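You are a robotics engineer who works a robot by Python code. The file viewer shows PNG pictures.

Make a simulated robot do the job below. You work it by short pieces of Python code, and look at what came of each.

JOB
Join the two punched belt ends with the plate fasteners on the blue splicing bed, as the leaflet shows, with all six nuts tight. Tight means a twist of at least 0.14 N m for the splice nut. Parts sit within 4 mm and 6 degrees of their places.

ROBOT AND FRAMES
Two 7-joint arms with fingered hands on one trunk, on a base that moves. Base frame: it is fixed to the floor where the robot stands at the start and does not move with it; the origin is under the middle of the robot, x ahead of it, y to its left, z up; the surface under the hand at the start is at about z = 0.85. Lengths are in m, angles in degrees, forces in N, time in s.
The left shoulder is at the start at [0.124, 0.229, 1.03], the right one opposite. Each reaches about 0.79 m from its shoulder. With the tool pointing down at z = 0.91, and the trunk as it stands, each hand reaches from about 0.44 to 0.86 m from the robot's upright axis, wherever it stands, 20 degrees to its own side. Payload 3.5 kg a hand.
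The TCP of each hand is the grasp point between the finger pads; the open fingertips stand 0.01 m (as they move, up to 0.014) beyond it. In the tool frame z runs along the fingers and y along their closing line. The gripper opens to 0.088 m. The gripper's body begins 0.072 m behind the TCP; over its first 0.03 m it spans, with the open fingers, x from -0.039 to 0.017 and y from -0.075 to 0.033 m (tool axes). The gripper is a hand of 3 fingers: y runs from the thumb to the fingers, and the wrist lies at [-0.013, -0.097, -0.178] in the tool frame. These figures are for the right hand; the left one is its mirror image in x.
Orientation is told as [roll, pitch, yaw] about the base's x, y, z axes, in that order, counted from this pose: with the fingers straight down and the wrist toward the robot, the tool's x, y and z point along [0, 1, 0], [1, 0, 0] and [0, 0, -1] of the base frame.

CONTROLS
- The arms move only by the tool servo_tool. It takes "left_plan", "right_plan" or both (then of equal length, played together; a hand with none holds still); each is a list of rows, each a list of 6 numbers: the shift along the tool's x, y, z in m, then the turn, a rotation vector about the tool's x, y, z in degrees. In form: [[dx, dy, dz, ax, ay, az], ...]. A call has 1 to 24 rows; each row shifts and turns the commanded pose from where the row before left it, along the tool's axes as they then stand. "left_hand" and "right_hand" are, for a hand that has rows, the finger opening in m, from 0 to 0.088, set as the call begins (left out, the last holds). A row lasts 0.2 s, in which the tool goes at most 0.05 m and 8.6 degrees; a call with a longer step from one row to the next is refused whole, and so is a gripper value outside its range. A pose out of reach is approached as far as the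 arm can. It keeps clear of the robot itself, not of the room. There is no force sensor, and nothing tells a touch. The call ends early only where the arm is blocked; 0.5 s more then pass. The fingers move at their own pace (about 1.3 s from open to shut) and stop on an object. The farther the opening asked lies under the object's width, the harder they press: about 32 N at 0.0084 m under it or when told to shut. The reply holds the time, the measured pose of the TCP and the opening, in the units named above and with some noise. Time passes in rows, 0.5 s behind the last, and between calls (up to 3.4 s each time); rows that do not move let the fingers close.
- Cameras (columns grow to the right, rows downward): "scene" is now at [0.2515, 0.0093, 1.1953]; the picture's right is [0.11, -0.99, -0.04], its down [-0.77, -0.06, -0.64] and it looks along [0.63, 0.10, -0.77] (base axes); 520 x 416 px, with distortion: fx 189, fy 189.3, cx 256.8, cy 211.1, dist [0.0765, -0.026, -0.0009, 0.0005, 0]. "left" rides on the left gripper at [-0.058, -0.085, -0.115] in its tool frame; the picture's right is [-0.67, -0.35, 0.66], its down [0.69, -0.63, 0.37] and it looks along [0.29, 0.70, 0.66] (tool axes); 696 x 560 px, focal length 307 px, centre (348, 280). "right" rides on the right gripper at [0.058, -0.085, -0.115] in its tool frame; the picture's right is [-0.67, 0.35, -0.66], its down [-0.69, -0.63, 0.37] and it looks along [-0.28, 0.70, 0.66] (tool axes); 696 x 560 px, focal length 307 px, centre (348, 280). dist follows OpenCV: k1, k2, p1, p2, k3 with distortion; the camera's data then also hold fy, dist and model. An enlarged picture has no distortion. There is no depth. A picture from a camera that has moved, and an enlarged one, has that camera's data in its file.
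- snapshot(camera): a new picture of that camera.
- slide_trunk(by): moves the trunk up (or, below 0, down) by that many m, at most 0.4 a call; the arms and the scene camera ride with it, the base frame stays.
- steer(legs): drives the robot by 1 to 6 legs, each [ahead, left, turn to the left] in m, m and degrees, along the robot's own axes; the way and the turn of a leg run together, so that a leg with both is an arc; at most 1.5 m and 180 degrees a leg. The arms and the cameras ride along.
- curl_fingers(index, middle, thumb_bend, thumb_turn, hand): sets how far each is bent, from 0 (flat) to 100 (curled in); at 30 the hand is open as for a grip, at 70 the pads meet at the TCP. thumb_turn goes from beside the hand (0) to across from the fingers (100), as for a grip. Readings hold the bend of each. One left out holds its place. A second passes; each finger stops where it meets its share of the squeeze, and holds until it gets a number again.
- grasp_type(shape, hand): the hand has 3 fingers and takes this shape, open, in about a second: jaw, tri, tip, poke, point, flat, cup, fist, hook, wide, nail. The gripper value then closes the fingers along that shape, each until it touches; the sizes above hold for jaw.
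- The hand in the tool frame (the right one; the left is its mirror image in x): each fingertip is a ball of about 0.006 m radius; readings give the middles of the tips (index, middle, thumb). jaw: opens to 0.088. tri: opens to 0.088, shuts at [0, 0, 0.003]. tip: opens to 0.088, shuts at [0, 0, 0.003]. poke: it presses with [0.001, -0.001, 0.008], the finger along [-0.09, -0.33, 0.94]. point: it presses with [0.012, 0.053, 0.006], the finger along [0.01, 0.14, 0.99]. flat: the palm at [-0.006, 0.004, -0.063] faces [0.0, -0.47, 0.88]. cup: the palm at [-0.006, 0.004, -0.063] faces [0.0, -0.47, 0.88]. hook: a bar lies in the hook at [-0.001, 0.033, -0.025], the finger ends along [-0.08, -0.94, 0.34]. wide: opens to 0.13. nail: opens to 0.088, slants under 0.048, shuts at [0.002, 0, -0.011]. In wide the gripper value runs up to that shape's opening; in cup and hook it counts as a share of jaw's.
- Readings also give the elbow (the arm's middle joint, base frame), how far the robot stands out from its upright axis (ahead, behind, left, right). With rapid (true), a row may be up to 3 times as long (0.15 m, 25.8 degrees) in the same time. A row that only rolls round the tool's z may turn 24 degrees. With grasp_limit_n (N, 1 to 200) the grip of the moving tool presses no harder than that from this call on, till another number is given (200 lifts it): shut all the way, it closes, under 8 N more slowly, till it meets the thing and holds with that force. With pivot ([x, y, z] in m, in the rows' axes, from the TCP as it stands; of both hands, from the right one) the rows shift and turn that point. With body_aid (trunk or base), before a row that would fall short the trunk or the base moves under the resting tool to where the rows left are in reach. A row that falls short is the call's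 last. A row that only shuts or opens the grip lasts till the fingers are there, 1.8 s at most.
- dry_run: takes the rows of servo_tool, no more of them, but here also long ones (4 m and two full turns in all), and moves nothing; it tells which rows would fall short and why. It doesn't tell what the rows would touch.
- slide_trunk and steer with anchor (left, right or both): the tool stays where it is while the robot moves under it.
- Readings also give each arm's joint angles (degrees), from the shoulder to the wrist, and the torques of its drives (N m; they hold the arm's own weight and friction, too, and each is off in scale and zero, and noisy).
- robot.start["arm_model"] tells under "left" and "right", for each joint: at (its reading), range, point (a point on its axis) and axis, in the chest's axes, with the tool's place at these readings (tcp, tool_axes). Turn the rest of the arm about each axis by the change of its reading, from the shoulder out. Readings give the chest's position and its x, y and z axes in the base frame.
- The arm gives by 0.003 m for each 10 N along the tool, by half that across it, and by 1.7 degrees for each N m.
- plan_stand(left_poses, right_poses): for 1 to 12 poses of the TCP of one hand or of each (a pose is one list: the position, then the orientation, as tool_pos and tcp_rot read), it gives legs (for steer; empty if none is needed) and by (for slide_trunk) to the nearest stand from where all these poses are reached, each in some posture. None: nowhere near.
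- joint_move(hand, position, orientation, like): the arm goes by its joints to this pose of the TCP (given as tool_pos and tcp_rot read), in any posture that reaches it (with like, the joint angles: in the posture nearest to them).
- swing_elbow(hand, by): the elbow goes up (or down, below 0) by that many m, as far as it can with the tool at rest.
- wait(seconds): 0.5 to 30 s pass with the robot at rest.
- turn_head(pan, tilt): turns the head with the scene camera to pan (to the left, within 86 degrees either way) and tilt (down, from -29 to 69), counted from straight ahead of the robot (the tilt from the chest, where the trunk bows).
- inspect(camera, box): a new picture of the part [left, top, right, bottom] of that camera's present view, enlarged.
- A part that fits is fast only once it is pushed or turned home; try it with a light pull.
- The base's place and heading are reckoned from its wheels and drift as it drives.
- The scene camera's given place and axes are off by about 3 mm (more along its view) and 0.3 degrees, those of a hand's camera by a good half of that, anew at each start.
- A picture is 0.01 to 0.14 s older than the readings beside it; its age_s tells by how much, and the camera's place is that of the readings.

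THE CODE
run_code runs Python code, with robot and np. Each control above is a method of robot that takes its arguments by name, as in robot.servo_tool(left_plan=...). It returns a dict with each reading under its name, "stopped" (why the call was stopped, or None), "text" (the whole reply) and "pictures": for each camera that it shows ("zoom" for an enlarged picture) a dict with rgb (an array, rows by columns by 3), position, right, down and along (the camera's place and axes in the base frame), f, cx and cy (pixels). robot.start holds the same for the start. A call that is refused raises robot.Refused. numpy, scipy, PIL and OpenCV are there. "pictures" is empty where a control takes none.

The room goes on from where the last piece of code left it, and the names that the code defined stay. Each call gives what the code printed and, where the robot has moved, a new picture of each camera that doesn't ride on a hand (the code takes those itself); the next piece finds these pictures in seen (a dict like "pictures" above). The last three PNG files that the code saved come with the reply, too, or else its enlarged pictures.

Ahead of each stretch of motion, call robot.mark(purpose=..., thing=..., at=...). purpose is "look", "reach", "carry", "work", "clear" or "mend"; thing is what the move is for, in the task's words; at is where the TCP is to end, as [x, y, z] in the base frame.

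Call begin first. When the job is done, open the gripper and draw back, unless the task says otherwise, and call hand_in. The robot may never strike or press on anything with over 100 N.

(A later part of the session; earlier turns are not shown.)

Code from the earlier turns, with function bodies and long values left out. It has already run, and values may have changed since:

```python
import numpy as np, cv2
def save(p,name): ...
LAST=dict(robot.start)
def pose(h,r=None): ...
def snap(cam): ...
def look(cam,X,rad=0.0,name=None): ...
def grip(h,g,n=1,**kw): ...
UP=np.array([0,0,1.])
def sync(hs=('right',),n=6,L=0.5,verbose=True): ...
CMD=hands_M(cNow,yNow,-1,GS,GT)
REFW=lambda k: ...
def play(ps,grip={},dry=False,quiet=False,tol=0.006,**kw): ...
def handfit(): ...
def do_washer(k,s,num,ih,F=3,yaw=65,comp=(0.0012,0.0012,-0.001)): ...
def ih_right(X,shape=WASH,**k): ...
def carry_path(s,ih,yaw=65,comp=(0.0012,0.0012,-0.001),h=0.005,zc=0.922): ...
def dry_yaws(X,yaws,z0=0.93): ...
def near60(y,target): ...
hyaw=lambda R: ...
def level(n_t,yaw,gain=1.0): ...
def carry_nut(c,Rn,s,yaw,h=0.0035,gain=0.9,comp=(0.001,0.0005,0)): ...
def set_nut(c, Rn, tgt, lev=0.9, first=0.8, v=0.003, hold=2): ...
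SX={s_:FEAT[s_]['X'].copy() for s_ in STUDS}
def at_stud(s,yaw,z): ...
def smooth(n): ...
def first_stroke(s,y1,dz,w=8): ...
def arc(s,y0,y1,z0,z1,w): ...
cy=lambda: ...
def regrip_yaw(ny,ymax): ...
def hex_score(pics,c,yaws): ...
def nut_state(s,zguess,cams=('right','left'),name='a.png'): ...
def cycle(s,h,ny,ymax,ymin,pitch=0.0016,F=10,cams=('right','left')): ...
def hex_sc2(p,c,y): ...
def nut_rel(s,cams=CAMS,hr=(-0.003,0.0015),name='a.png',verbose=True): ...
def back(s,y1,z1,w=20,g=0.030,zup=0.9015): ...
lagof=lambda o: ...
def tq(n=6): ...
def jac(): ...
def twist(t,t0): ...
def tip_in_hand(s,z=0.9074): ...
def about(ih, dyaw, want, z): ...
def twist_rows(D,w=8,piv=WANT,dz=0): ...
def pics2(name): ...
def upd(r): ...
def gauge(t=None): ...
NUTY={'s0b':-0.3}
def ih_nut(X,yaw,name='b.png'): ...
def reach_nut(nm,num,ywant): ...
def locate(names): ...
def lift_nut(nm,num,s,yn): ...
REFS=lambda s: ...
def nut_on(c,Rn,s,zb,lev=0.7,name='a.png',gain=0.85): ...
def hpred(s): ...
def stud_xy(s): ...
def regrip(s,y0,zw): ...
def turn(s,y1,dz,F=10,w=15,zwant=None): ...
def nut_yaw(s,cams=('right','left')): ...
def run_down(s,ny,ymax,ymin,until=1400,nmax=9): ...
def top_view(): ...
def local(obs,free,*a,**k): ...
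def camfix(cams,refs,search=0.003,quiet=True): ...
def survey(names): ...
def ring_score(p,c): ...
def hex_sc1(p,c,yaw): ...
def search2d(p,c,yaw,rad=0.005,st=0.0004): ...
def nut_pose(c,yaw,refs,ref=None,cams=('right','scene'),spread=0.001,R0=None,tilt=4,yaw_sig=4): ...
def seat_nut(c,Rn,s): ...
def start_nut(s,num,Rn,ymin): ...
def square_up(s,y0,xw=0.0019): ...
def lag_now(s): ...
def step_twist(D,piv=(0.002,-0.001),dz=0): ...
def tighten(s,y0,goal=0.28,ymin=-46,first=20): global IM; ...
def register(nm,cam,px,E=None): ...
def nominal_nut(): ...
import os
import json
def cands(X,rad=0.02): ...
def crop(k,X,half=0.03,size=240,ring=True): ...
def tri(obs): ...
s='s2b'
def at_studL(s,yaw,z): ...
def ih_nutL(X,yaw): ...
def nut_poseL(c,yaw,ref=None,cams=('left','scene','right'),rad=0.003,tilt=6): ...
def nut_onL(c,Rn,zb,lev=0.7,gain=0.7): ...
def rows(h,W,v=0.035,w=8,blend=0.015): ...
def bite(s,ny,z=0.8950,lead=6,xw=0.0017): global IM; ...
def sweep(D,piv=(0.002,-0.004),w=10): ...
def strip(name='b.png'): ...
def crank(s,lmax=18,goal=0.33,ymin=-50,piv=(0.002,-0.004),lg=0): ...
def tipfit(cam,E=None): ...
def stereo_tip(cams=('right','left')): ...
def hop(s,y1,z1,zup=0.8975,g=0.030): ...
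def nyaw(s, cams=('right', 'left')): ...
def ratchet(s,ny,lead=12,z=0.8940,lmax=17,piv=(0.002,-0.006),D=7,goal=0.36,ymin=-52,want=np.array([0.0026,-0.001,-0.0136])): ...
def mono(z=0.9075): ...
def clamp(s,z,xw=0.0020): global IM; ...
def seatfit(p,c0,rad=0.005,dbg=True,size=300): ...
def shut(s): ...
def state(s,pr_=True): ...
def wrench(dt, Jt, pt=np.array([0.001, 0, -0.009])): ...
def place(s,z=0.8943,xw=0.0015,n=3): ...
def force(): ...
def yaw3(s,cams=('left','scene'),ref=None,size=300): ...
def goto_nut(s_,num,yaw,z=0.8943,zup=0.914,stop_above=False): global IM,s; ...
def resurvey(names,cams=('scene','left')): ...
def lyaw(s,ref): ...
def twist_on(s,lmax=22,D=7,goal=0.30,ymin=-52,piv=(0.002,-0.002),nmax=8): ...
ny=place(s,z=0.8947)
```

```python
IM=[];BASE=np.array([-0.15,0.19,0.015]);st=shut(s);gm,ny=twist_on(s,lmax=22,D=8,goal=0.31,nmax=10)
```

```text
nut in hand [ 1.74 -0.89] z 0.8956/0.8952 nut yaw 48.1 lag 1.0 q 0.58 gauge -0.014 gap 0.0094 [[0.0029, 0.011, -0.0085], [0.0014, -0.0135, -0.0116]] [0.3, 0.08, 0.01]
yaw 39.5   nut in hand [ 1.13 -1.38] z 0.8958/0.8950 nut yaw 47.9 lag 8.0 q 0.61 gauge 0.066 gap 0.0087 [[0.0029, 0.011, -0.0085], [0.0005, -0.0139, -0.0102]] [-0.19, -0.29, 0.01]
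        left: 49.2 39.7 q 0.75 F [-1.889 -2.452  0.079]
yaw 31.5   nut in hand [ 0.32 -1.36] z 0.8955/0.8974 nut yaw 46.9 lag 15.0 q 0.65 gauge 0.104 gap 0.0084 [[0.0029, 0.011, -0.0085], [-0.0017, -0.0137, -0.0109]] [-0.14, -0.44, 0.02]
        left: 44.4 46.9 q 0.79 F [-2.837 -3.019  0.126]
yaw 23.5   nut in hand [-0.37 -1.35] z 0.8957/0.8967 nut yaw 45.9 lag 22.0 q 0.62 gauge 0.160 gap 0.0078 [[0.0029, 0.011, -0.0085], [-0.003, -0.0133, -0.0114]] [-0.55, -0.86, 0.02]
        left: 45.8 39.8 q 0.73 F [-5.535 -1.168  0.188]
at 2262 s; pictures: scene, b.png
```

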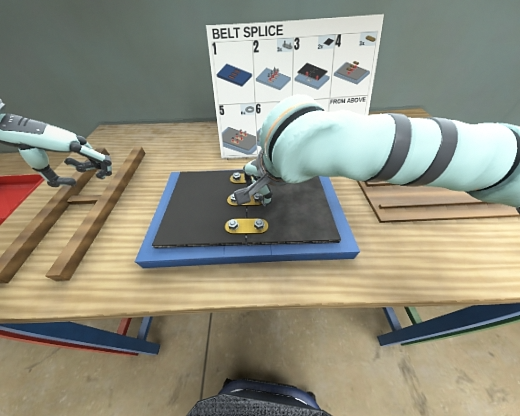

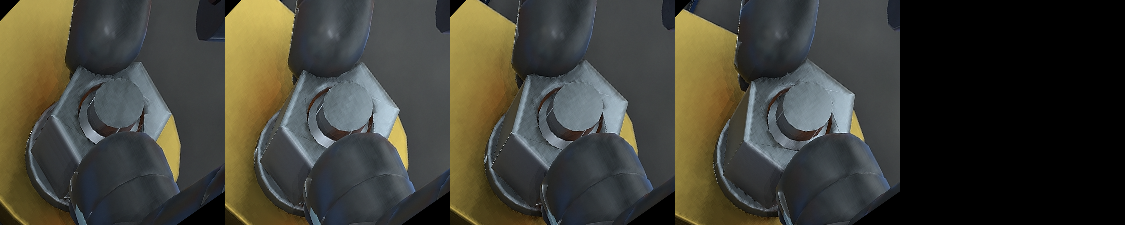

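```python
IM=[];gm,ny=twist_on(s,lmax=29,D=6,goal=0.27,nmax=4)
```

```text
yaw 17.5   nut in hand [-0.93 -1.32] z 0.8966/0.8967 nut yaw 46.1 lag 28.0 q 0.65 gauge 0.207 gap 0.0073 [[0.0044, 0.0109, -0.009], [-0.0038, -0.014, -0.0114]] [-0.38, -0.82, 0.06]
        left: 44.6 45.1 q 0.71 F [-5.446 -1.369  0.239]
yaw 11.5   nut in hand [-0.89 -1.3 ] z 0.8966/0.8963 nut yaw 40.4 lag 28.0 q 0.62 gauge 0.194 gap 0.0069 [[0.0044, 0.0109, -0.009], [-0.0038, -0.014, -0.0114]] [-0.43, -1.1, 0.01]
        left: 44.3 40.3 q 0.73 F [-7.182 -0.833  0.232]
sync right true-my [ 0.56 -0.07  0.36] [ 0.01 -0.02 -0.02] reading-true [ 5.45  7.64 -1.13] [ 0.08  0.06 -0.04] rms 0.40
Traceback (most recent call last):
  File "code311", line 1, in <module>
    IM=[];gm,ny=twist_on(s,lmax=29,D=6,goal=0.27,nmax=4)
                ~~~~~~~~^^^^^^^^^^^^^^^^^^^^^^^^^^^^^^^^
  File "code305", line 8, in twist_on
    play({'right':twist_rows(D,w=8,piv=np.array(piv))},quiet=True,tol=0.009);g=gauge();gm=max(gm,g);print('yaw %.1f'%cy(),end='');ih,ny,lg=state(s);l=lyaw(s,ny);print('        left: %.1f %.1f q %.2f'%l,'F',force())
    ~~~~^^^^^^^^^^^^^^^^^^^^^^^^^^^^^^^^^^^^^^^^^^^^^^^^^^^^^^^^^^^^^^^^^^^^
  File "code143", line 14, in play
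    sync((h,),4);raise RuntimeError('fell short')
                 ^^^^^^^^^^^^^^^^^^^^^^^^^^^^^^^^
RuntimeError: fell short
at 2263 s; pictures: scene, 7249_zoom.png, 7252_zoom.png, 7254_zoom.png
```

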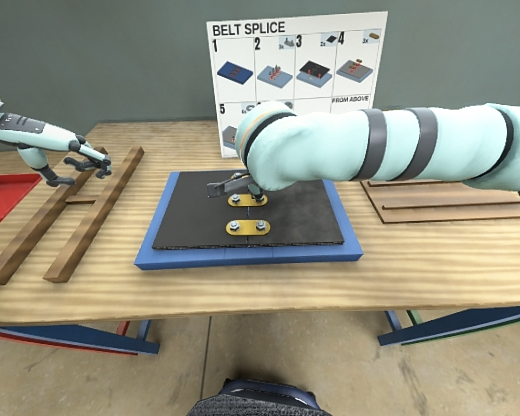

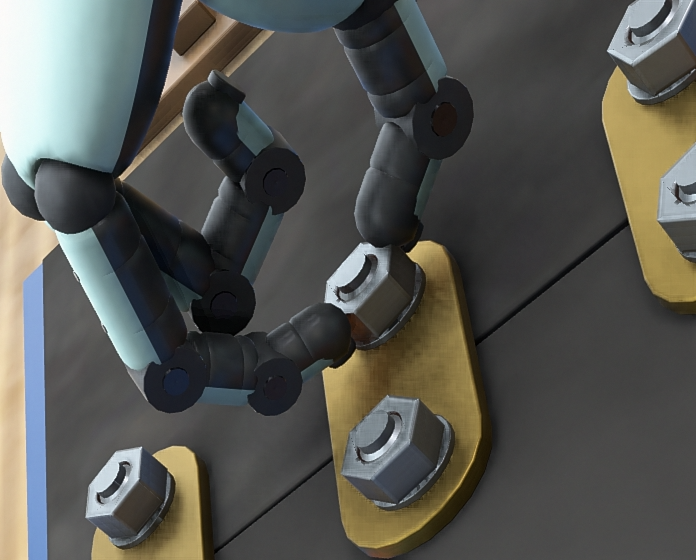

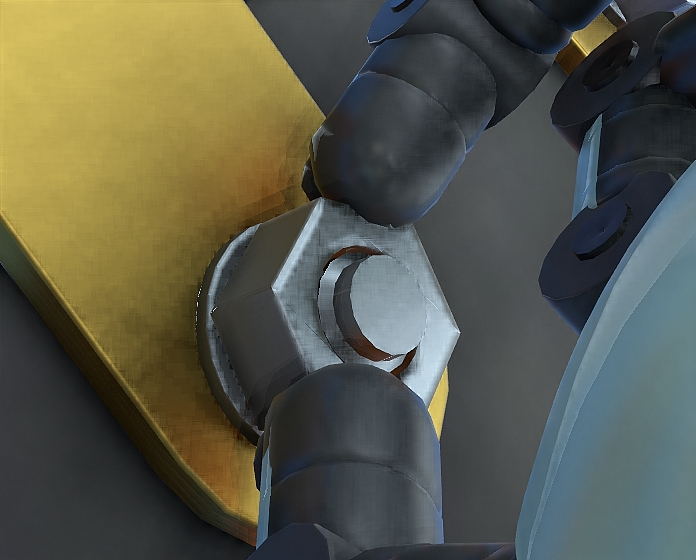

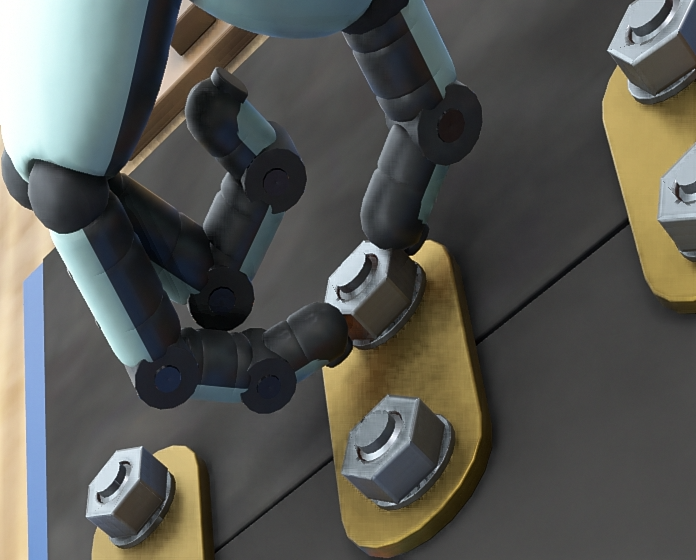

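```python
print(LAST['text']);print(CMD['right'][0],pose('right')[0],cy())
IM=[];st=state(s);print(force(),lyaw(s,42));p=snap('scene');print(p['position'],p['along'])
j=json.load(open('pics/'+sorted([f for f in os.listdir('pics') if f.endswith('scene.json')],key=lambda f:int(f.split('_')[0]))[-3]));print(j['position'],j['along'])
save(look('left',SX[s],0.05),'a.png');save(look('scene',SX[s],0.12),'c.png');strip()
```

```text
clock: 2263.4
left_tool_pos: [0.449, 0.2668, 0.9728]
left_tcp_rot: [-0.4, 0.0, -56.7]
left_finger_gap: 0.0294
left_shape: nail
left_bend: [66.0, 93.0, 48.0, 100.0]
left_fingertips: [[-0.0009, 0.021, -0.0102], [0.0082, -0.0026, -0.0399], [-0.0008, -0.0221, -0.0105]]
left_joint angles: [40.8, 93.3, 8.7, 106.9, 151.1, -100.7, 3.6]
left_joint torques: [5.42, 11.07, 4.91, -0.9, 0.38, 0.29, -0.06]
left_elbow: [0.1573, 0.4345, 1.023]
right_tool_pos: [0.5368, -0.003, 0.8935]
right_tcp_rot: [0.1, 0.0, 18.9]
right_finger_gap: 0.0002
right_shape: nail
right_bend: [77.0, 100.0, 100.0, 100.0]
right_fingertips: [[0.0038, 0.0035, -0.0116], [-0.0067, -0.0015, -0.0493], [0.0068, 0.007, -0.0234]]
right_joint angles: [115.1, 38.1, -73.4, 106.3, 94.8, -100.5, 112.9]
right_joint torques: [13.12, 6.87, 3.65, 3.84, 2.63, -1.31, -0.47]
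right_elbow: [0.4535, -0.3396, 1.0707]
right joints allow a turn about the tool's z of: [80.0, -140.0]
trunk travel left (down, up): [-0.098, 0.356]
robot x, y, heading: [0.002, -0.113, 5.4]
stands out: [0.58, 0.244, 0.599, 0.318]
chest position: [0.0828, -0.098, 1.006]
chest axes: [[0.9382, 0.084, -0.3358], [-0.0913, 0.9958, -0.0061], [0.3339, 0.0364, 0.9419]]
head pan, tilt: [6.9, 31.2]
[ 0.5314 -0.0106  0.8946] [ 0.5368 -0.003   0.8935] 5.5107787190480195
   nut in hand [-3.28  2.83] z 0.8935/0.8921 nut yaw 40.6 lag 35.0 q 0.26 gauge 0.107 gap 0.0002 [[0.0038, 0.0035, -0.0116], [0.0068, 0.007, -0.0234]] [2.63, -1.31, -0.47]
[-15.775 -19.447   0.154] (np.float64(40.623953951003955), np.float64(45.123953951003955), 0.26)
[ 0.2623 -0.069   1.1908] [ 0.6144  0.1546 -0.7737]
[0.2553, -0.074, 1.1928] [0.6191, 0.1575, -0.7693]
at 2263 s; pictures: a.png, c.png, b.png
```

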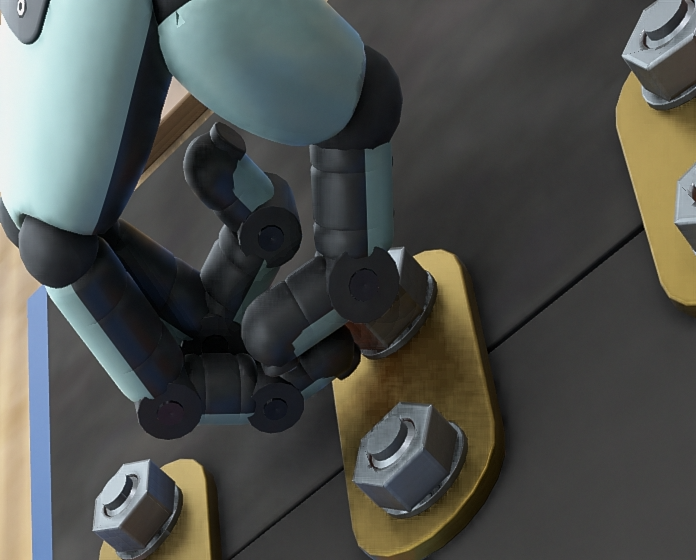

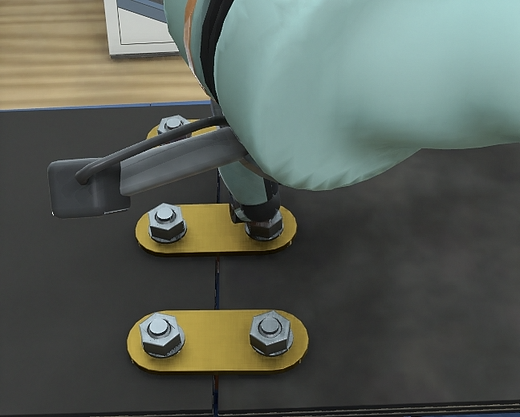

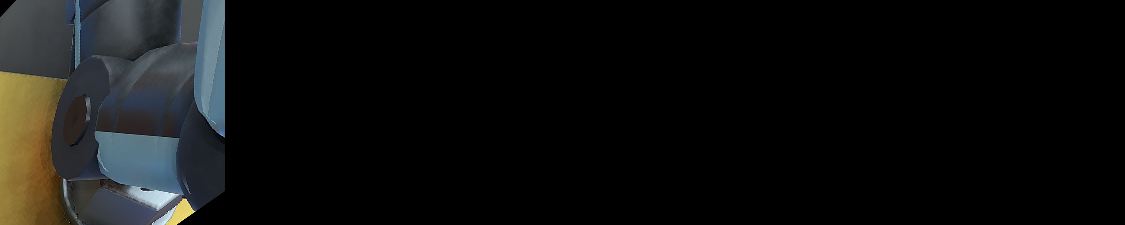

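```python
pr,R=pose('right');pc,Rc=CMD['right'];p1=pc+0.6*(pr-pc)*[1,1,0]
robot.mark(purpose='mend',thing='nut 3',at=(p1+0.02*UP).tolist())
play({'right':[(p1,Rc)]*2+[(p1+dz*UP,Rc) for dz in (0.004,0.010,0.016,0.021,0.024)]},{'right':0.0},grasp_limit_n=5,tol=0.012)
print(LAST['right_fingertips'],LAST['right_joint torques'])
grip('right',0.028,n=2);print(LAST['right_fingertips']);sync(('right',),6)
resurvey(['s2a','s2b','s1a','s1b','s0a','s0b'])
```

```text
t=2265.2 right pos [ 0.5338 -0.0071  0.9187] err [-0.8 -1.   0.1] rot [0.0, 0.0, 18.9] rerr [-0.  0. -0.] gap 0.0000 bend [75.0, 100.0, 100.0, 100.0]
[[0.0035, 0.0038, -0.0076], [-0.0067, -0.0015, -0.0493], [0.0029, -0.0024, -0.0171]] [16.27, 3.3, 7.4, -0.95, -0.36, -0.01, -0.01]
t=2266.3 right pos [ 0.5339 -0.0068  0.9184] err [-0.7 -0.7 -0.2] rot [0.0, 0.0, 18.9] rerr [-0.  0. -0.] gap 0.0278 bend [68.0, 93.0, 50.0, 100.0]
[[-0.0001, 0.0199, -0.009], [-0.0077, -0.0029, -0.0388], [0.0012, -0.0204, -0.0127]]
sync right true-my [-0.61  0.51  0.1 ] [ 0.02 -0.03  0.  ] reading-true [-0.12 -1.25 -0.34] [-0.03  0.06 -0.04] rms 0.57
refs [('s0a', 's'), ('s0b', 's'), ('s1a', 's'), ('s2a', 's'), ('s0a', 'l'), ('s0b', 'l'), ('s1a', 'l'), ('s1b', 'l'), ('s2a', 'l'), ('s2b', 'l')] [('s1a', 'scene', 0.49), ('s1a', 'left', 0.29), ('s1b', 'left', 0.28)] {'l': [0.5, 2.5, 0.8], 's': [0.5, 1.0, -0.0]}
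s2a [('scene', [0.2, -0.2], np.float64(16.4), 0.8), ('left', [0.2, -0.4], np.float64(16.7), 0.79)] was 13.5
s2b [('scene', [3.1, -4.8], np.float64(23.1), 0.2), ('left', [0.3, 0.6], np.float64(52.5), 0.88)] was 50.0
s1a [('scene', [-0.2, 0.3], np.float64(-21.0), 0.81), ('left', [-0.3, 0.5], np.float64(-21.1), 0.91)] was -19.7
s1b [('scene', [3.3, -1.7], np.float64(69.9), 0.3), ('left', [0.2, 0.3], np.float64(43.6), 0.84)] was 48.2
s0a [('scene', [0.0, -0.1], np.float64(42.9), 0.9), ('left', [-0.1, -0.1], np.float64(42.5), 0.79)] was 42.9
s0b [('scene', [0.1, -0.2], np.float64(19.0), 0.85), ('left', [0.5, -0.3], np.float64(19.1), 0.77)] was 18.8
at 2266 s; pictures: scene, a.png
```

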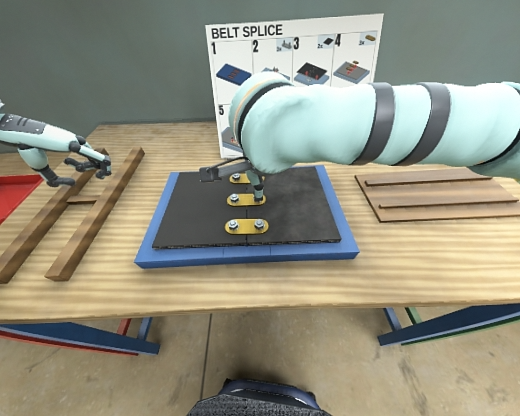

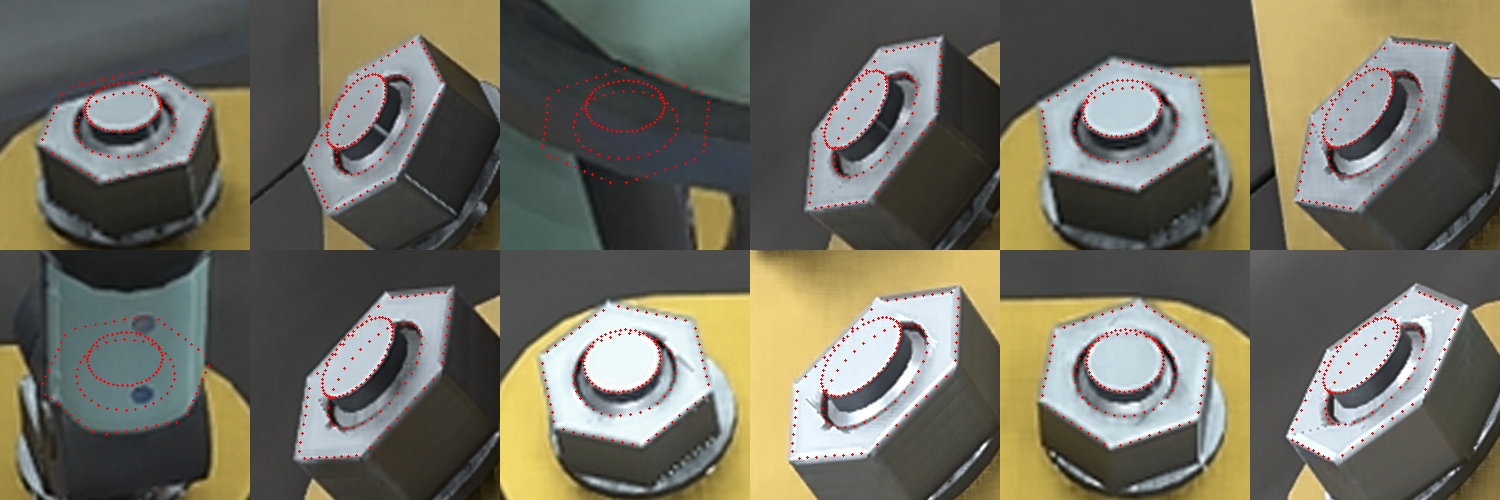

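```python
NUTY.update({'s2a':16.5,'s2b':52.,'s1a':39.,'s1b':43.6})
goto_nut('s1a',4,38.5,z=0.8946,zup=0.916);ny=place(s,z=0.8947,xw=0.0017);print(lyaw(s,ny));strip()
```

```text
DRY 11 every row is in reach
right fingertips at the last pose, as now bent (base frame): [[0.533, 0.056, 0.904], [0.526, 0.033, 0.933], [0.508, 0.024, 0.906]]
t=2268.6 right pos [0.5219 0.0401 0.8956] err [0.4 0.2 1. ] rot [0.1, 0.1, 51.7] rerr [-0.   0.1 -0.2] gap 0.0279 bend [68.0, 93.0, 50.0, 100.0]
   nut in hand [ 1.56 -1.01] z 0.8956/0.8956 nut yaw 40.3 lag 2.0 q 0.73 gauge 0.004 gap 0.0279 [[-0.0001, 0.0199, -0.009], [0.0012, -0.0204, -0.0127]] [-0.22, 0.15, 0.03]
   nut in hand [0.85 0.28] z 0.8938/0.8931 nut yaw 40.2 lag 2.0 q 0.67 gauge -0.032 gap 0.0279 [[-0.0001, 0.0199, -0.009], [0.0012, -0.0204, -0.0127]] [-0.2, 0.15, 0.0]
   nut in hand [ 1.29 -0.04] z 0.8941/0.8935 nut yaw 41.2 lag 3.0 q 0.67 gauge -0.020 gap 0.0279 [[-0.0001, 0.0199, -0.009], [0.0012, -0.0204, -0.0127]] [-0.21, 0.15, 0.01]
   nut in hand [ 1.86 -0.54] z 0.8945/0.8942 nut yaw 39.3 lag 1.0 q 0.70 gauge -0.011 gap 0.0279 [[-0.0001, 0.0199, -0.009], [0.0012, -0.0204, -0.0127]] [-0.27, 0.15, 0.02]
(np.float64(40.11503525463722), np.float64(40.11503525463722), 0.88)
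at 2270 s; pictures: scene, b.png
```

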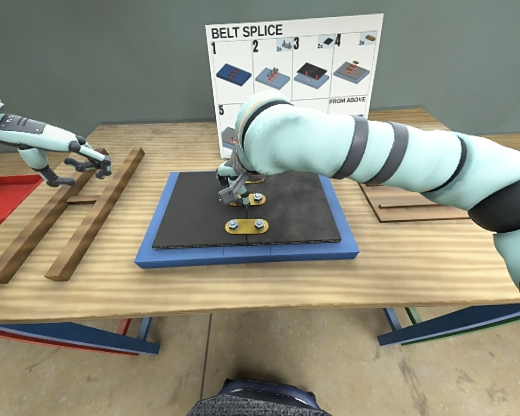

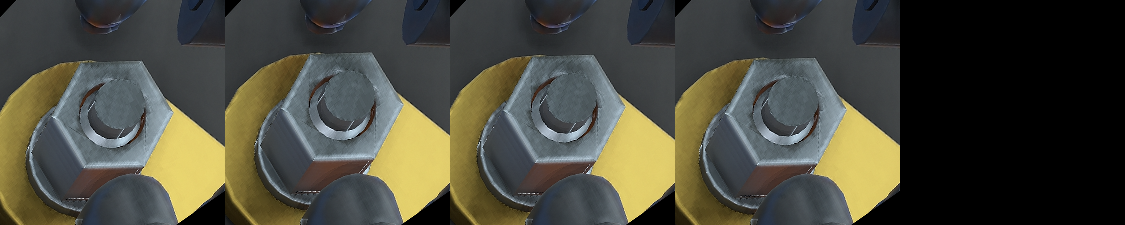

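```python
def twist_on(s,lmax=22,D=7,goal=0.30,ymin=-52,piv=(0.002,-0.002),nmax=8,lg=0):
    gm=0
    for i in range(nmax):
        d=D if lg<lmax-4 else 5
        if cy()-d<ymin:break
        play({'right':twist_rows(d,w=8,piv=np.array(piv))},quiet=True,tol=0.009);g=gauge();gm=max(gm,g);print('yaw %.1f'%cy(),end='');ih,ny,lg=state(s);l=lyaw(s,ny);print('        left: %.1f %.1f q %.2f'%l,'F',force())
        if l[2]>0.7 and abs(l[0]-l[1])<3:lg=(lg+(l[0]+l[1])-2*cy())/3
        if lg>=lmax or g>goal or LAST['right_finger_gap']<0.0072:break
    strip();return gm,ny
IM=[];BASE=np.array([-0.23,0.15,0.015]);st=shut(s);gm,ny=twist_on(s,lmax=22,D=8,goal=0.31,nmax=10)
```

```text
nut in hand [ 2.32 -0.83] z 0.8953/0.8953 nut yaw 43.2 lag 5.0 q 0.64 gauge 0.006 gap 0.0097 [[0.0035, 0.0109, -0.0084], [0.002, -0.0133, -0.0109]] [-0.13, 0.08, 0.02]
yaw 30.5   nut in hand [ 1.52 -1.15] z 0.8954/0.8957 nut yaw 39.8 lag 9.0 q 0.65 gauge 0.067 gap 0.0090 [[0.0035, 0.0109, -0.0084], [-0.0003, -0.0141, -0.011]] [-0.33, -0.24, 0.03]
        left: 38.1 40.1 q 0.75 F [-1.958 -1.046  0.092]
yaw 22.5   nut in hand [ 0.91 -1.34] z 0.8965/0.8953 nut yaw 39.0 lag 16.0 q 0.64 gauge 0.110 gap 0.0077 [[0.0035, 0.0109, -0.0084], [-0.0018, -0.0141, -0.0114]] [-0.82, -0.75, 0.02]
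        left: 40.0 37.5 q 0.73 F [-4.756  0.929  0.14 ]
yaw 14.5   nut in hand [ 0.19 -1.34] z 0.8967/0.8962 nut yaw 37.0 lag 22.0 q 0.62 gauge 0.206 gap 0.0075 [[0.0035, 0.0109, -0.0084], [-0.0036, -0.0136, -0.011]] [-0.33, -0.96, 0.04]
        left: 40.9 32.9 q 0.73 F [-6.327 -1.804  0.244]
yaw 9.5   nut in hand [-0.12 -1.34] z 0.8963/0.8972 nut yaw 38.0 lag 28.0 q 0.59 gauge 0.178 gap 0.0074 [[0.0038, 0.0113, -0.0093], [-0.0053, -0.0126, -0.0108]] [-0.38, -1.24, -0.02]
        left: 36.9 34.4 q 0.76 F [-8.17  -1.179  0.219]
at 2274 s; pictures: scene, b.png
```

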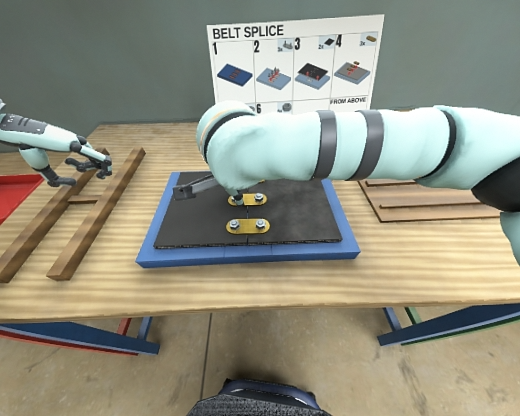

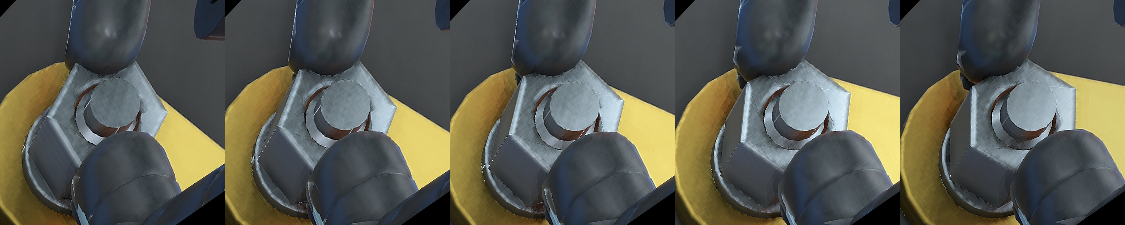

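```python
NUTY['s1a']=37.5
r=upd(robot.wait(seconds=0.5)) if False else None
goto_nut('s0b',1,18.5,z=0.8946,zup=0.915);ny=place(s,z=0.8947,xw=0.0017);print(lyaw(s,ny));strip()
```

```text
DRY 13 every row is in reach
right fingertips at the last pose, as now bent (base frame): [[0.471, -0.017, 0.904], [0.465, -0.033, 0.944], [0.454, -0.038, 0.906]]
t=2278.4 right pos [ 0.4634 -0.0256  0.8943] err [ 0.8  0.3 -0.3] rot [-0.3, 0.1, 31.7] rerr [-0.3 -0.1 -0.2] gap 0.0290 bend [67.0, 93.0, 49.0, 100.0]
   nut in hand [ 0.02 -0.85] z 0.8943/0.8943 nut yaw 19.2 lag 1.0 q 0.77 gauge -0.040 gap 0.0290 [[0.0005, 0.0212, -0.0106], [0.0009, -0.021, -0.0111]] [-0.38, 0.01, 0.01]
   nut in hand [ 0.69 -1.01] z 0.8942/0.8942 nut yaw 20.2 lag 2.0 q 0.71 gauge -0.052 gap 0.0290 [[0.0005, 0.0212, -0.0106], [0.0009, -0.021, -0.0111]] [-0.37, 0.0, 0.0]
   nut in hand [ 1.72 -0.48] z 0.8942/0.8946 nut yaw 18.2 lag 0.0 q 0.69 gauge -0.062 gap 0.0290 [[0.0005, 0.0212, -0.0106], [0.0009, -0.021, -0.0111]] [-0.33, 0.01, -0.01]
(np.float64(20.58238816321786), np.float64(17.08238816321786), 0.73)
at 2280 s; pictures: scene, b.png
```

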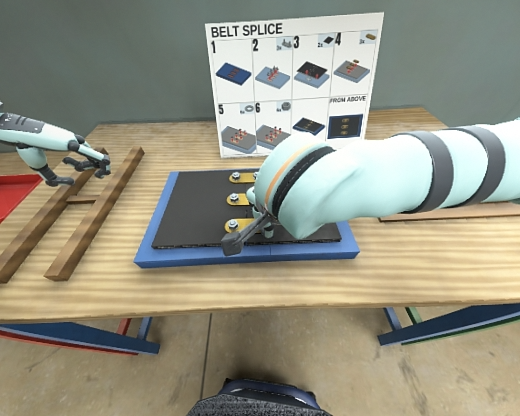

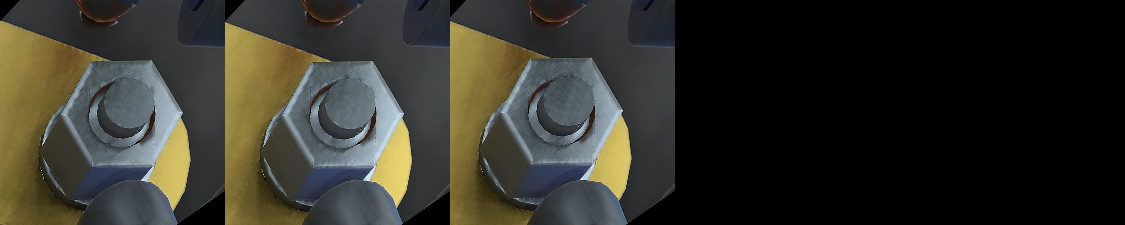

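```python
IM=[];BASE=np.array([-0.36,0.01,0.0]);st=shut(s);gm,ny=twist_on(s,lmax=21,D=8,goal=0.31,nmax=10,ymin=-50)
```

```text
nut in hand [ 1.72 -0.62] z 0.8955/0.8959 nut yaw 20.4 lag 2.0 q 0.64 gauge -0.049 gap 0.0094 [[0.0014, 0.0109, -0.0108], [0.0024, -0.0139, -0.0113]] [-0.16, 0.27, 0.02]
yaw 10.5   nut in hand [ 1.42 -0.92] z 0.8956/0.8948 nut yaw 18.6 lag 8.0 q 0.65 gauge 0.048 gap 0.0089 [[0.0036, 0.0115, -0.0099], [0.0001, -0.0141, -0.0114]] [-0.16, -0.14, 0.04]
        left: 13.9 21.4 q 0.71 F [-1.513 -1.178  0.109]
yaw 2.5   nut in hand [ 1.42 -0.96] z 0.8957/0.8961 nut yaw 10.6 lag 8.0 q 0.64 gauge 0.083 gap 0.0088 [[0.0036, 0.0115, -0.0099], [0.0001, -0.0141, -0.0114]] [-0.06, -0.27, 0.04]
        left: 10.3 5.3 q 0.67 F [-2.891 -1.204  0.153]
yaw -5.5   nut in hand [ 1.47 -0.96] z 0.8957/0.8953 nut yaw 3.6 lag 9.0 q 0.66 gauge 0.090 gap 0.0088 [[0.0036, 0.0115, -0.0099], [0.0001, -0.0141, -0.0114]] [0.21, -0.39, -0.01]
        left: -5.1 0.9 q 0.75 F [-5.044 -1.586  0.164]
yaw -13.5   nut in hand [ 1.44 -0.82] z 0.8938/0.8951 nut yaw -5.3 lag 8.0 q 0.62 gauge 0.203 gap 0.0089 [[0.0036, 0.0115, -0.0099], [0.0001, -0.0141, -0.0114]] [0.61, -0.32, 0.03]
        left: -0.4 -6.4 q 0.77 F [-6.872 -2.232  0.279]
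yaw -21.5   nut in hand [ 1.39 -0.86] z 0.8938/0.8965 nut yaw -13.2 lag 8.0 q 0.61 gauge 0.249 gap 0.0088 [[0.0036, 0.0115, -0.0099], [0.0001, -0.0141, -0.0114]] [1.21, -0.13, -0.02]
        left: -5.0 -11.5 q 0.76 F [-9.298 -3.595  0.328]
yaw -29.5   nut in hand [ 1.03 -0.99] z 0.8939/0.8956 nut yaw -18.2 lag 11.0 q 0.63 gauge 0.254 gap 0.0088 [[0.0036, 0.0115, -0.0099], [-0.0015, -0.0146, -0.0109]] [0.73, -0.33, 0.06]
        left: -17.1 -15.1 q 0.73 F [-7.906 -0.01   0.331]
yaw -37.5   nut in hand [ 1.13 -1.19] z 0.8941/0.8952 nut yaw -23.1 lag 14.0 q 0.60 gauge 0.263 gap 0.0085 [[0.0025, 0.0112, -0.0094], [-0.0015, -0.0146, -0.0109]] [0.43, -0.41, 0.13]
        left: -32.6 -27.1 q 0.74 F [-6.292  1.846  0.337]
yaw -45.5   nut in hand [ 0.91 -1.3 ] z 0.8957/0.8964 nut yaw -28.7 lag 16.0 q 0.66 gauge 0.407 gap 0.0086 [[0.0025, 0.0112, -0.0094], [-0.0018, -0.0131, -0.0107]] [1.24, -0.17, 0.14]
        left: -38.8 -27.8 q 0.80 F [-9.334 -0.011  0.477]
at 2287 s; pictures: scene, b.png
```

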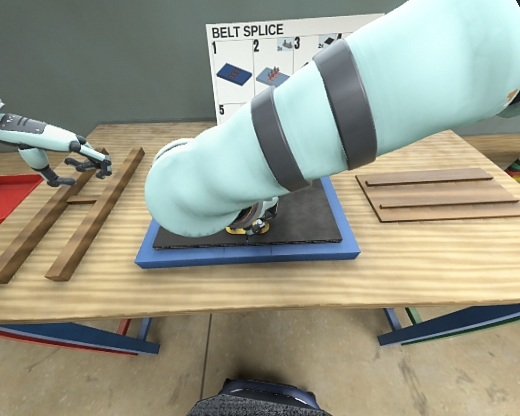

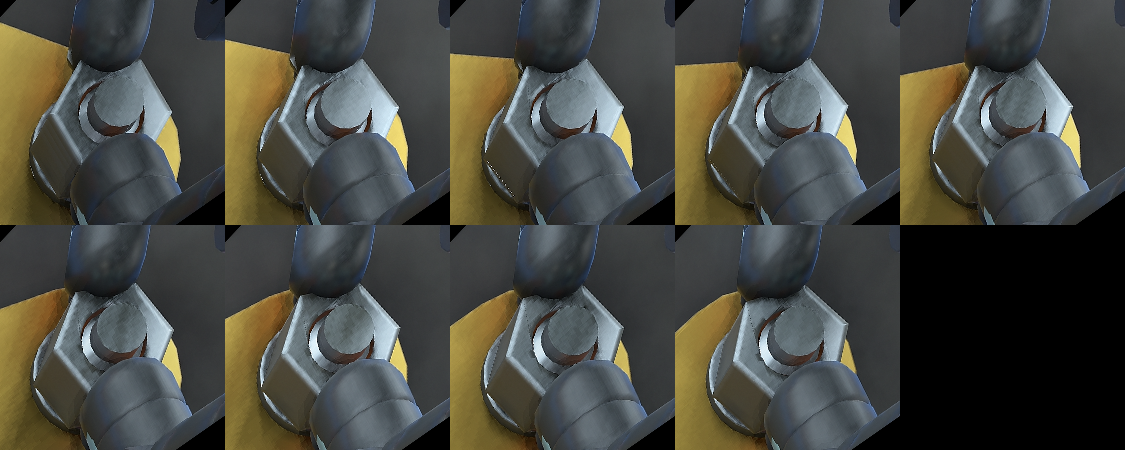

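```python
NUTY['s0b']=31.5
pr,R=pose('right');pc,Rc=CMD['right'];print(R.T@(pr-pc))
regrip(s,31,0.8946);IM=[];ny=place(s,z=0.8947,xw=0.0017,n=2);print(lyaw(s,ny));strip()
```

```text
[ 0.0012  0.0007 -0.0008]
t=2289.3 right pos [ 0.4628 -0.0244  0.8956] err [-0.   1.1  1. ] rot [0.1, -0.1, 44.3] rerr [ 0.1 -0.  -0.1] gap 0.0305 bend [65.0, 93.0, 47.0, 100.0]
   drift [ 0.1 -0.8 -0.1] stud moved None
   nut in hand [-0.1  -1.09] z 0.8956/0.8953 nut yaw 34.8 lag 4.0 q 0.77 gauge 0.011 gap 0.0305 [[0.0011, 0.0205, -0.0102], [0.001, -0.0216, -0.0108]] [-0.3, 0.07, 0.04]
   nut in hand [ 0.71 -0.13] z 0.8950/0.8943 nut yaw 34.7 lag 4.0 q 0.70 gauge 0.013 gap 0.0305 [[0.0011, 0.0205, -0.0102], [0.001, -0.0216, -0.0108]] [-0.3, 0.04, 0.04]
   nut in hand [ 0.63 -0.2 ] z 0.8950/0.8943 nut yaw 35.7 lag 5.0 q 0.74 gauge -0.020 gap 0.0305 [[0.0011, 0.0205, -0.0102], [0.001, -0.0216, -0.0108]] [-0.31, 0.08, 0.02]
(np.float64(33.89951472607858), np.float64(34.39951472607858), 0.84)
at 2290 s; pictures: scene, b.png
```

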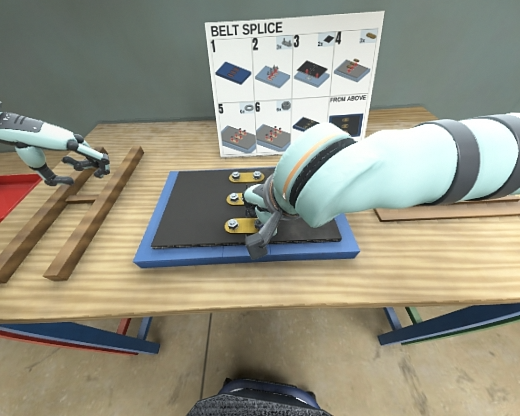

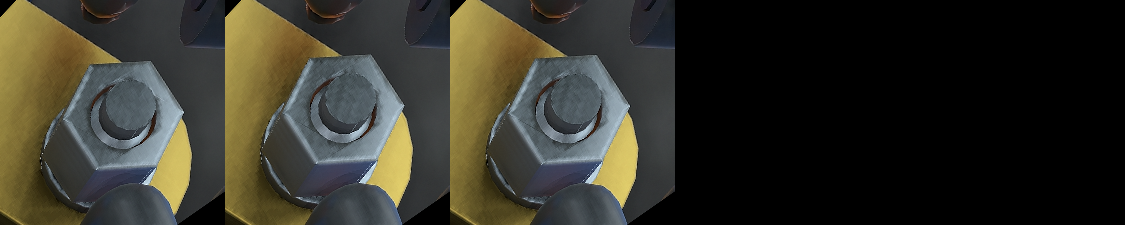

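```python
p,R=CMD['right'];play({'right':[(p+R@np.array([-0.0006,0,0]),R)]*2},quiet=True);IM=[];ih,ny,lg=state(s)
assert 0.0008<ih[0]<0.0028
BASE=np.array([-0.30,0.06,0.025]);st=shut(s);gm,ny=twist_on(s,lmax=23,D=8,goal=0.45,nmax=10,ymin=-50)
```

```text
nut in hand [1.51 0.74] z 0.8942/0.8938 nut yaw 34.7 lag 4.0 q 0.77 gauge -0.015 gap 0.0305 [[0.0011, 0.0205, -0.0102], [0.001, -0.0216, -0.0108]] [-0.28, 0.06, 0.02]
   nut in hand [1.14 0.53] z 0.8942/0.8938 nut yaw 32.8 lag 2.0 q 0.64 gauge -0.020 gap 0.0110 [[0.0026, 0.0111, -0.0097], [0.001, -0.014, -0.0121]] [-0.21, 0.06, 0.01]
yaw 23.0   nut in hand [ 0.77 -0.07] z 0.8951/0.8944 nut yaw 35.3 lag 12.0 q 0.62 gauge 0.126 gap 0.0090 [[0.003, 0.0116, -0.0088], [-0.0005, -0.0144, -0.011]] [-0.05, -0.59, 0.02]
        left: 34.8 29.8 q 0.76 F [-4.109 -2.703  0.145]
yaw 15.0   nut in hand [-0.37 -0.26] z 0.8953/0.8952 nut yaw 36.4 lag 21.0 q 0.70 gauge 0.050 gap 0.0091 [[0.003, 0.0116, -0.0088], [-0.0026, -0.0142, -0.0115]] [0.15, -0.82, -0.1]
        left: 37.2 25.2 q 0.72 F [-6.42  -3.274  0.072]
yaw 10.0   nut in hand [-0.41 -0.34] z 0.8955/0.8948 nut yaw 30.6 lag 20.0 q 0.70 gauge 0.251 gap 0.0085 [[0.003, 0.0116, -0.0088], [-0.0026, -0.0142, -0.0115]] [0.49, -1.06, -0.01]
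        left: 39.1 27.1 q 0.76 F [-9.008 -4.266  0.278]
yaw 5.0   nut in hand [-0.8  -0.41] z 0.8956/0.8948 nut yaw 28.6 lag 23.0 q 0.70 gauge 0.306 gap 0.0078 [[0.003, 0.0116, -0.0088], [-0.0042, -0.0148, -0.0107]] [0.76, -1.05, 0.01]
        left: 26.6 25.6 q 0.79 F [-10.163  -4.64    0.336]
yaw -0.0   nut in hand [ 0.09 -0.76] z 0.8958/0.8941 nut yaw 21.1 lag 20.0 q 0.72 gauge 0.298 gap 0.0077 [[0.0038, 0.0116, -0.0081], [-0.0042, -0.0148, -0.0107]] [0.64, -0.88, 0.04]
        left: 22.2 34.2 q 0.73 F [-9.026 -3.08   0.33 ]
yaw -5.0   nut in hand [ 6.24 -1.5 ] z 0.8940/0.8945 nut yaw 37.4 lag 42.0 q 0.43 gauge -0.065 gap 0.0071 [[0.0027, 0.0077, -0.0111], [0.005, -0.0131, -0.0119]] [-1.27, 0.84, 0.28]
        left: 19.8 23.3 q 0.88 F [ 8.878  2.977 -0.018]
at 2296 s; pictures: scene, b.png
```

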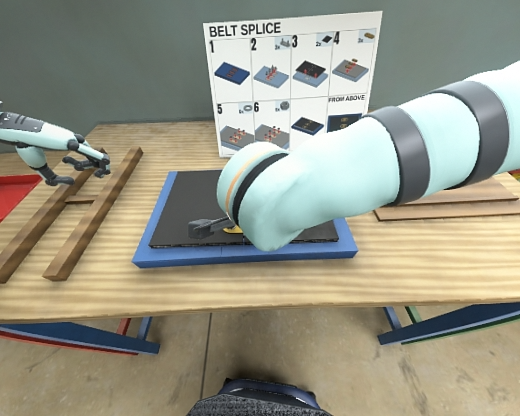

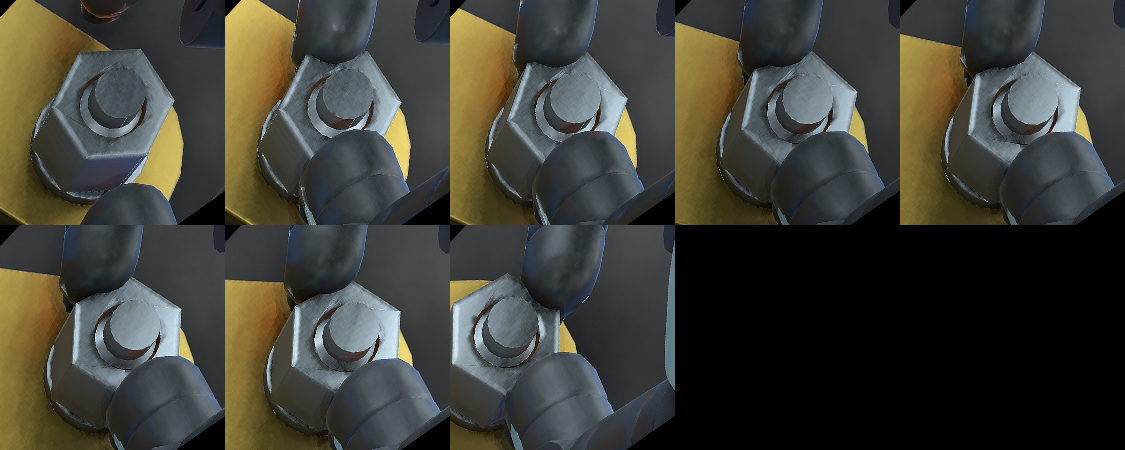

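```python
NUTY['s0b']=22.
goto_nut('s0a',2,42.5,z=0.8946,zup=0.915);ny=place(s,z=0.8947,xw=0.0017);print(lyaw(s,ny));strip();resurvey(['s0b','s1a','s1b','s2a','s2b'])
```

```text
DRY 15 every row is in reach
right fingertips at the last pose, as now bent (base frame): [[0.455, 0.031, 0.905], [0.458, 0.018, 0.944], [0.447, 0.014, 0.906]]
t=2301.3 right pos [0.4524 0.0228 0.895 ] err [-0.8 -0.9  0.4] rot [-0.1, 0.3, 55.9] rerr [-0.3  0.1 -0. ] gap 0.0279 bend [68.0, 93.0, 50.0, 100.0]
   nut in hand [0.96 0.85] z 0.8950/0.8941 nut yaw 42.5 lag 0.0 q 0.73 gauge -0.035 gap 0.0279 [[0.0014, 0.0199, -0.0095], [0.0002, -0.0212, -0.0109]] [-0.28, 0.13, 0.0]
   nut in hand [1.   0.77] z 0.8950/0.8942 nut yaw 44.5 lag 2.0 q 0.70 gauge 0.002 gap 0.0279 [[0.0014, 0.0199, -0.0095], [0.0002, -0.0212, -0.0109]] [-0.29, 0.12, 0.03]
   nut in hand [1.   0.78] z 0.8951/0.8942 nut yaw 44.5 lag 2.0 q 0.75 gauge -0.009 gap 0.0279 [[0.0014, 0.0199, -0.0095], [0.0002, -0.0212, -0.0109]] [-0.28, 0.12, 0.02]
   nut in hand [0.98 0.79] z 0.8951/0.8942 nut yaw 42.5 lag 0.0 q 0.70 gauge 0.003 gap 0.0279 [[0.0014, 0.0199, -0.0095], [0.0002, -0.0212, -0.0109]] [-0.27, 0.12, 0.03]
(np.float64(42.547623974234), np.float64(46.547623974234), 0.8)
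refs [('s0b', 's'), ('s0a', 'l'), ('s0b', 'l'), ('s1a', 'l'), ('s1b', 'l'), ('s2a', 'l'), ('s2b', 'l')] [('s2b', 'left', 0.31)] {'l': [-1.0, 1.2, 0.8], 's': [0.2, -0.2, 0.1]}
s0b [('scene', [-0.0, -0.0], np.float64(24.6), 0.91), ('left', [0.1, -0.2], np.float64(24.0), 0.81)] was 22.0
s1a [('scene', [-2.9, 0.2], np.float64(45.7), 0.34), ('left', [-0.1, 0.3], np.float64(39.1), 0.84)] was 37.5
s1b [('scene', [2.4, 3.3], np.float64(58.3), 0.14), ('left', [0.2, 0.2], np.float64(43.2), 0.82)] was 43.6
s2a [('scene', [1.8, -0.8], np.float64(19.4), 0.22), ('left', [0.3, -0.4], np.float64(17.9), 0.82)] was 16.5
s2b [('scene', [1.6, -1.1], np.float64(44.4), 0.17), ('left', [0.1, 0.6], np.float64(51.7), 0.84)] was 52.0
at 2303 s; pictures: scene, b.png, a.png
```

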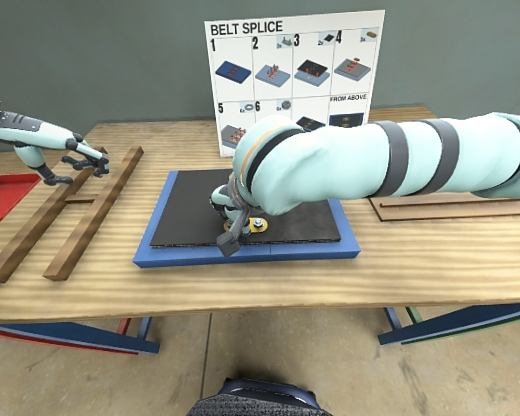

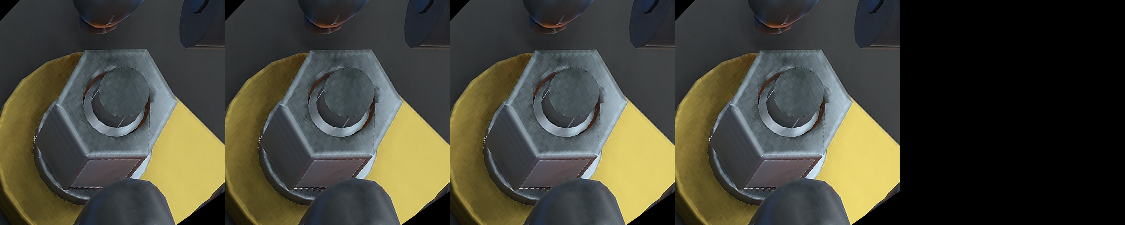

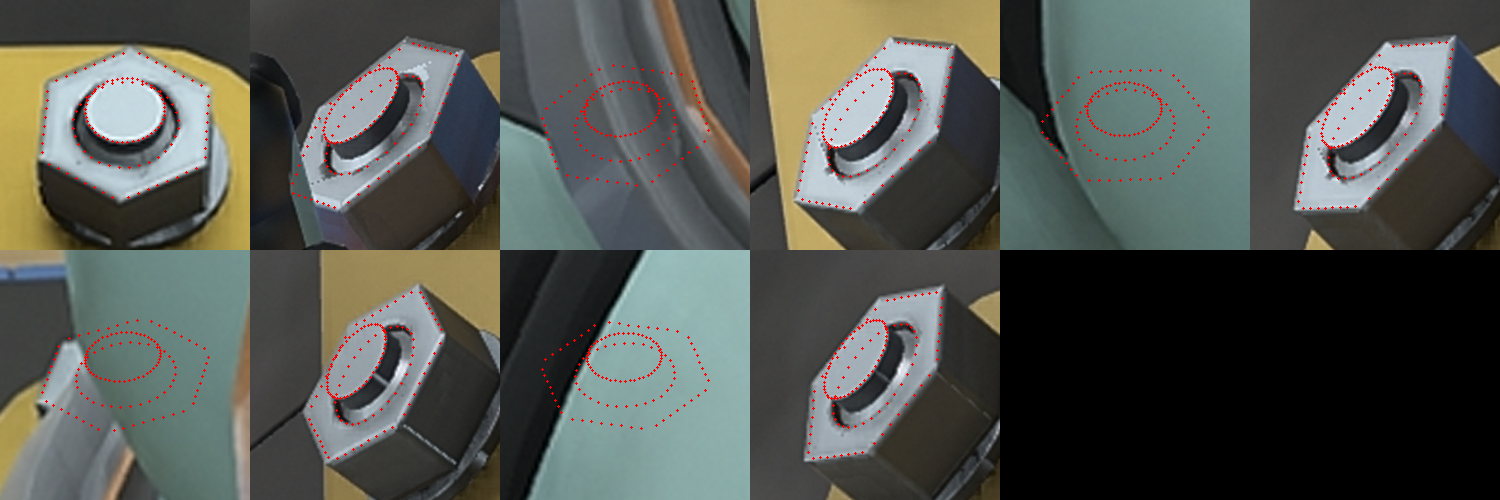

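```python
NUTY.update({'s0b':24.3,'s1a':39.1,'s1b':43.2,'s2a':17.9,'s2b':51.7})
IM=[];BASE=np.array([-0.28,0.12,0.02]);st=shut(s);gm,ny=twist_on(s,lmax=21,D=8,goal=0.33,nmax=12,ymin=-50)
```

```text
nut in hand [ 1.67 -0.05] z 0.8946/0.8956 nut yaw 43.4 lag 1.0 q 0.68 gauge -0.054 gap 0.0099 [[0.0014, 0.0107, -0.0091], [0.0012, -0.0149, -0.011]] [0.07, 0.17, -0.02]
yaw 34.5   nut in hand [ 1.18 -0.25] z 0.8948/0.8940 nut yaw 43.6 lag 9.0 q 0.70 gauge 0.072 gap 0.0092 [[0.0032, 0.0103, -0.0091], [0.0007, -0.0132, -0.0114]] [-0.67, -0.64, -0.01]
        left: 42.3 42.8 q 0.75 F [-4.076  0.28   0.089]
yaw 26.5   nut in hand [ 0.44 -0.52] z 0.8965/0.8959 nut yaw 41.7 lag 15.0 q 0.67 gauge 0.117 gap 0.0089 [[0.0032, 0.0103, -0.0091], [-0.0011, -0.0137, -0.01]] [-0.41, -0.89, -0.01]
        left: 42.1 42.6 q 0.71 F [-5.712 -1.076  0.145]
yaw 18.5   nut in hand [-0.15 -0.56] z 0.8967/0.8944 nut yaw 38.9 lag 20.0 q 0.64 gauge 0.124 gap 0.0084 [[0.0032, 0.0103, -0.0091], [-0.0025, -0.0131, -0.0099]] [-0.42, -1.27, -0.05]
        left: 40.8 41.3 q 0.72 F [-8.104 -0.107  0.159]
at 2306 s; pictures: scene, b.png
```

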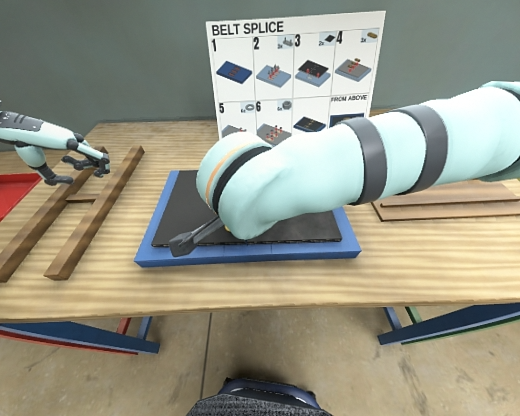

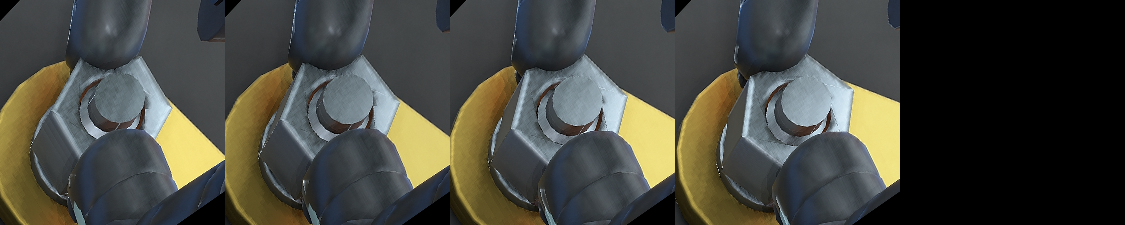

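```python
IM=[]
for i in range(4):
    play({'right':twist_rows(4,w=8,piv=np.array([0.002,-0.001]))},quiet=True,tol=0.009);print('yaw %.1f'%cy(),end='');ih,ny,lg=state(s);l=lyaw(s,ny);F_=force();print('        left: %.1f %.1f q %.2f'%l,'F',F_)
    if lg>=26 or LAST['right_finger_gap']<0.0074 or F_[0]<-10.5 or LAST['right_fingertips'][2][0]<-0.0045:break
strip()
```

```text
yaw 14.5   nut in hand [-0.14 -0.56] z 0.8966/0.8960 nut yaw 37.1 lag 22.0 q 0.69 gauge 0.236 gap 0.0084 [[0.0032, 0.0107, -0.0099], [-0.0025, -0.0131, -0.0099]] [0.22, -1.09, 0.0]
        left: 39.5 38.0 q 0.76 F [-8.541 -3.153  0.274]
yaw 10.5   nut in hand [-0.17 -0.63] z 0.8967/0.8960 nut yaw 37.2 lag 26.0 q 0.70 gauge 0.279 gap 0.0083 [[0.0032, 0.0107, -0.0099], [-0.0025, -0.0131, -0.0099]] [0.14, -1.25, 0.03]
        left: 37.6 37.1 q 0.72 F [-9.555 -1.769  0.32 ]
yaw 6.5   nut in hand [-0.3  -0.68] z 0.8967/0.8952 nut yaw 34.1 lag 27.0 q 0.69 gauge 0.243 gap 0.0078 [[0.0032, 0.0107, -0.0099], [-0.0018, -0.0134, -0.0112]] [-0.23, -1.22, 0.06]
        left: 34.3 31.8 q 0.78 F [-8.276  1.152  0.284]
at 2308 s; pictures: scene, b.png
```

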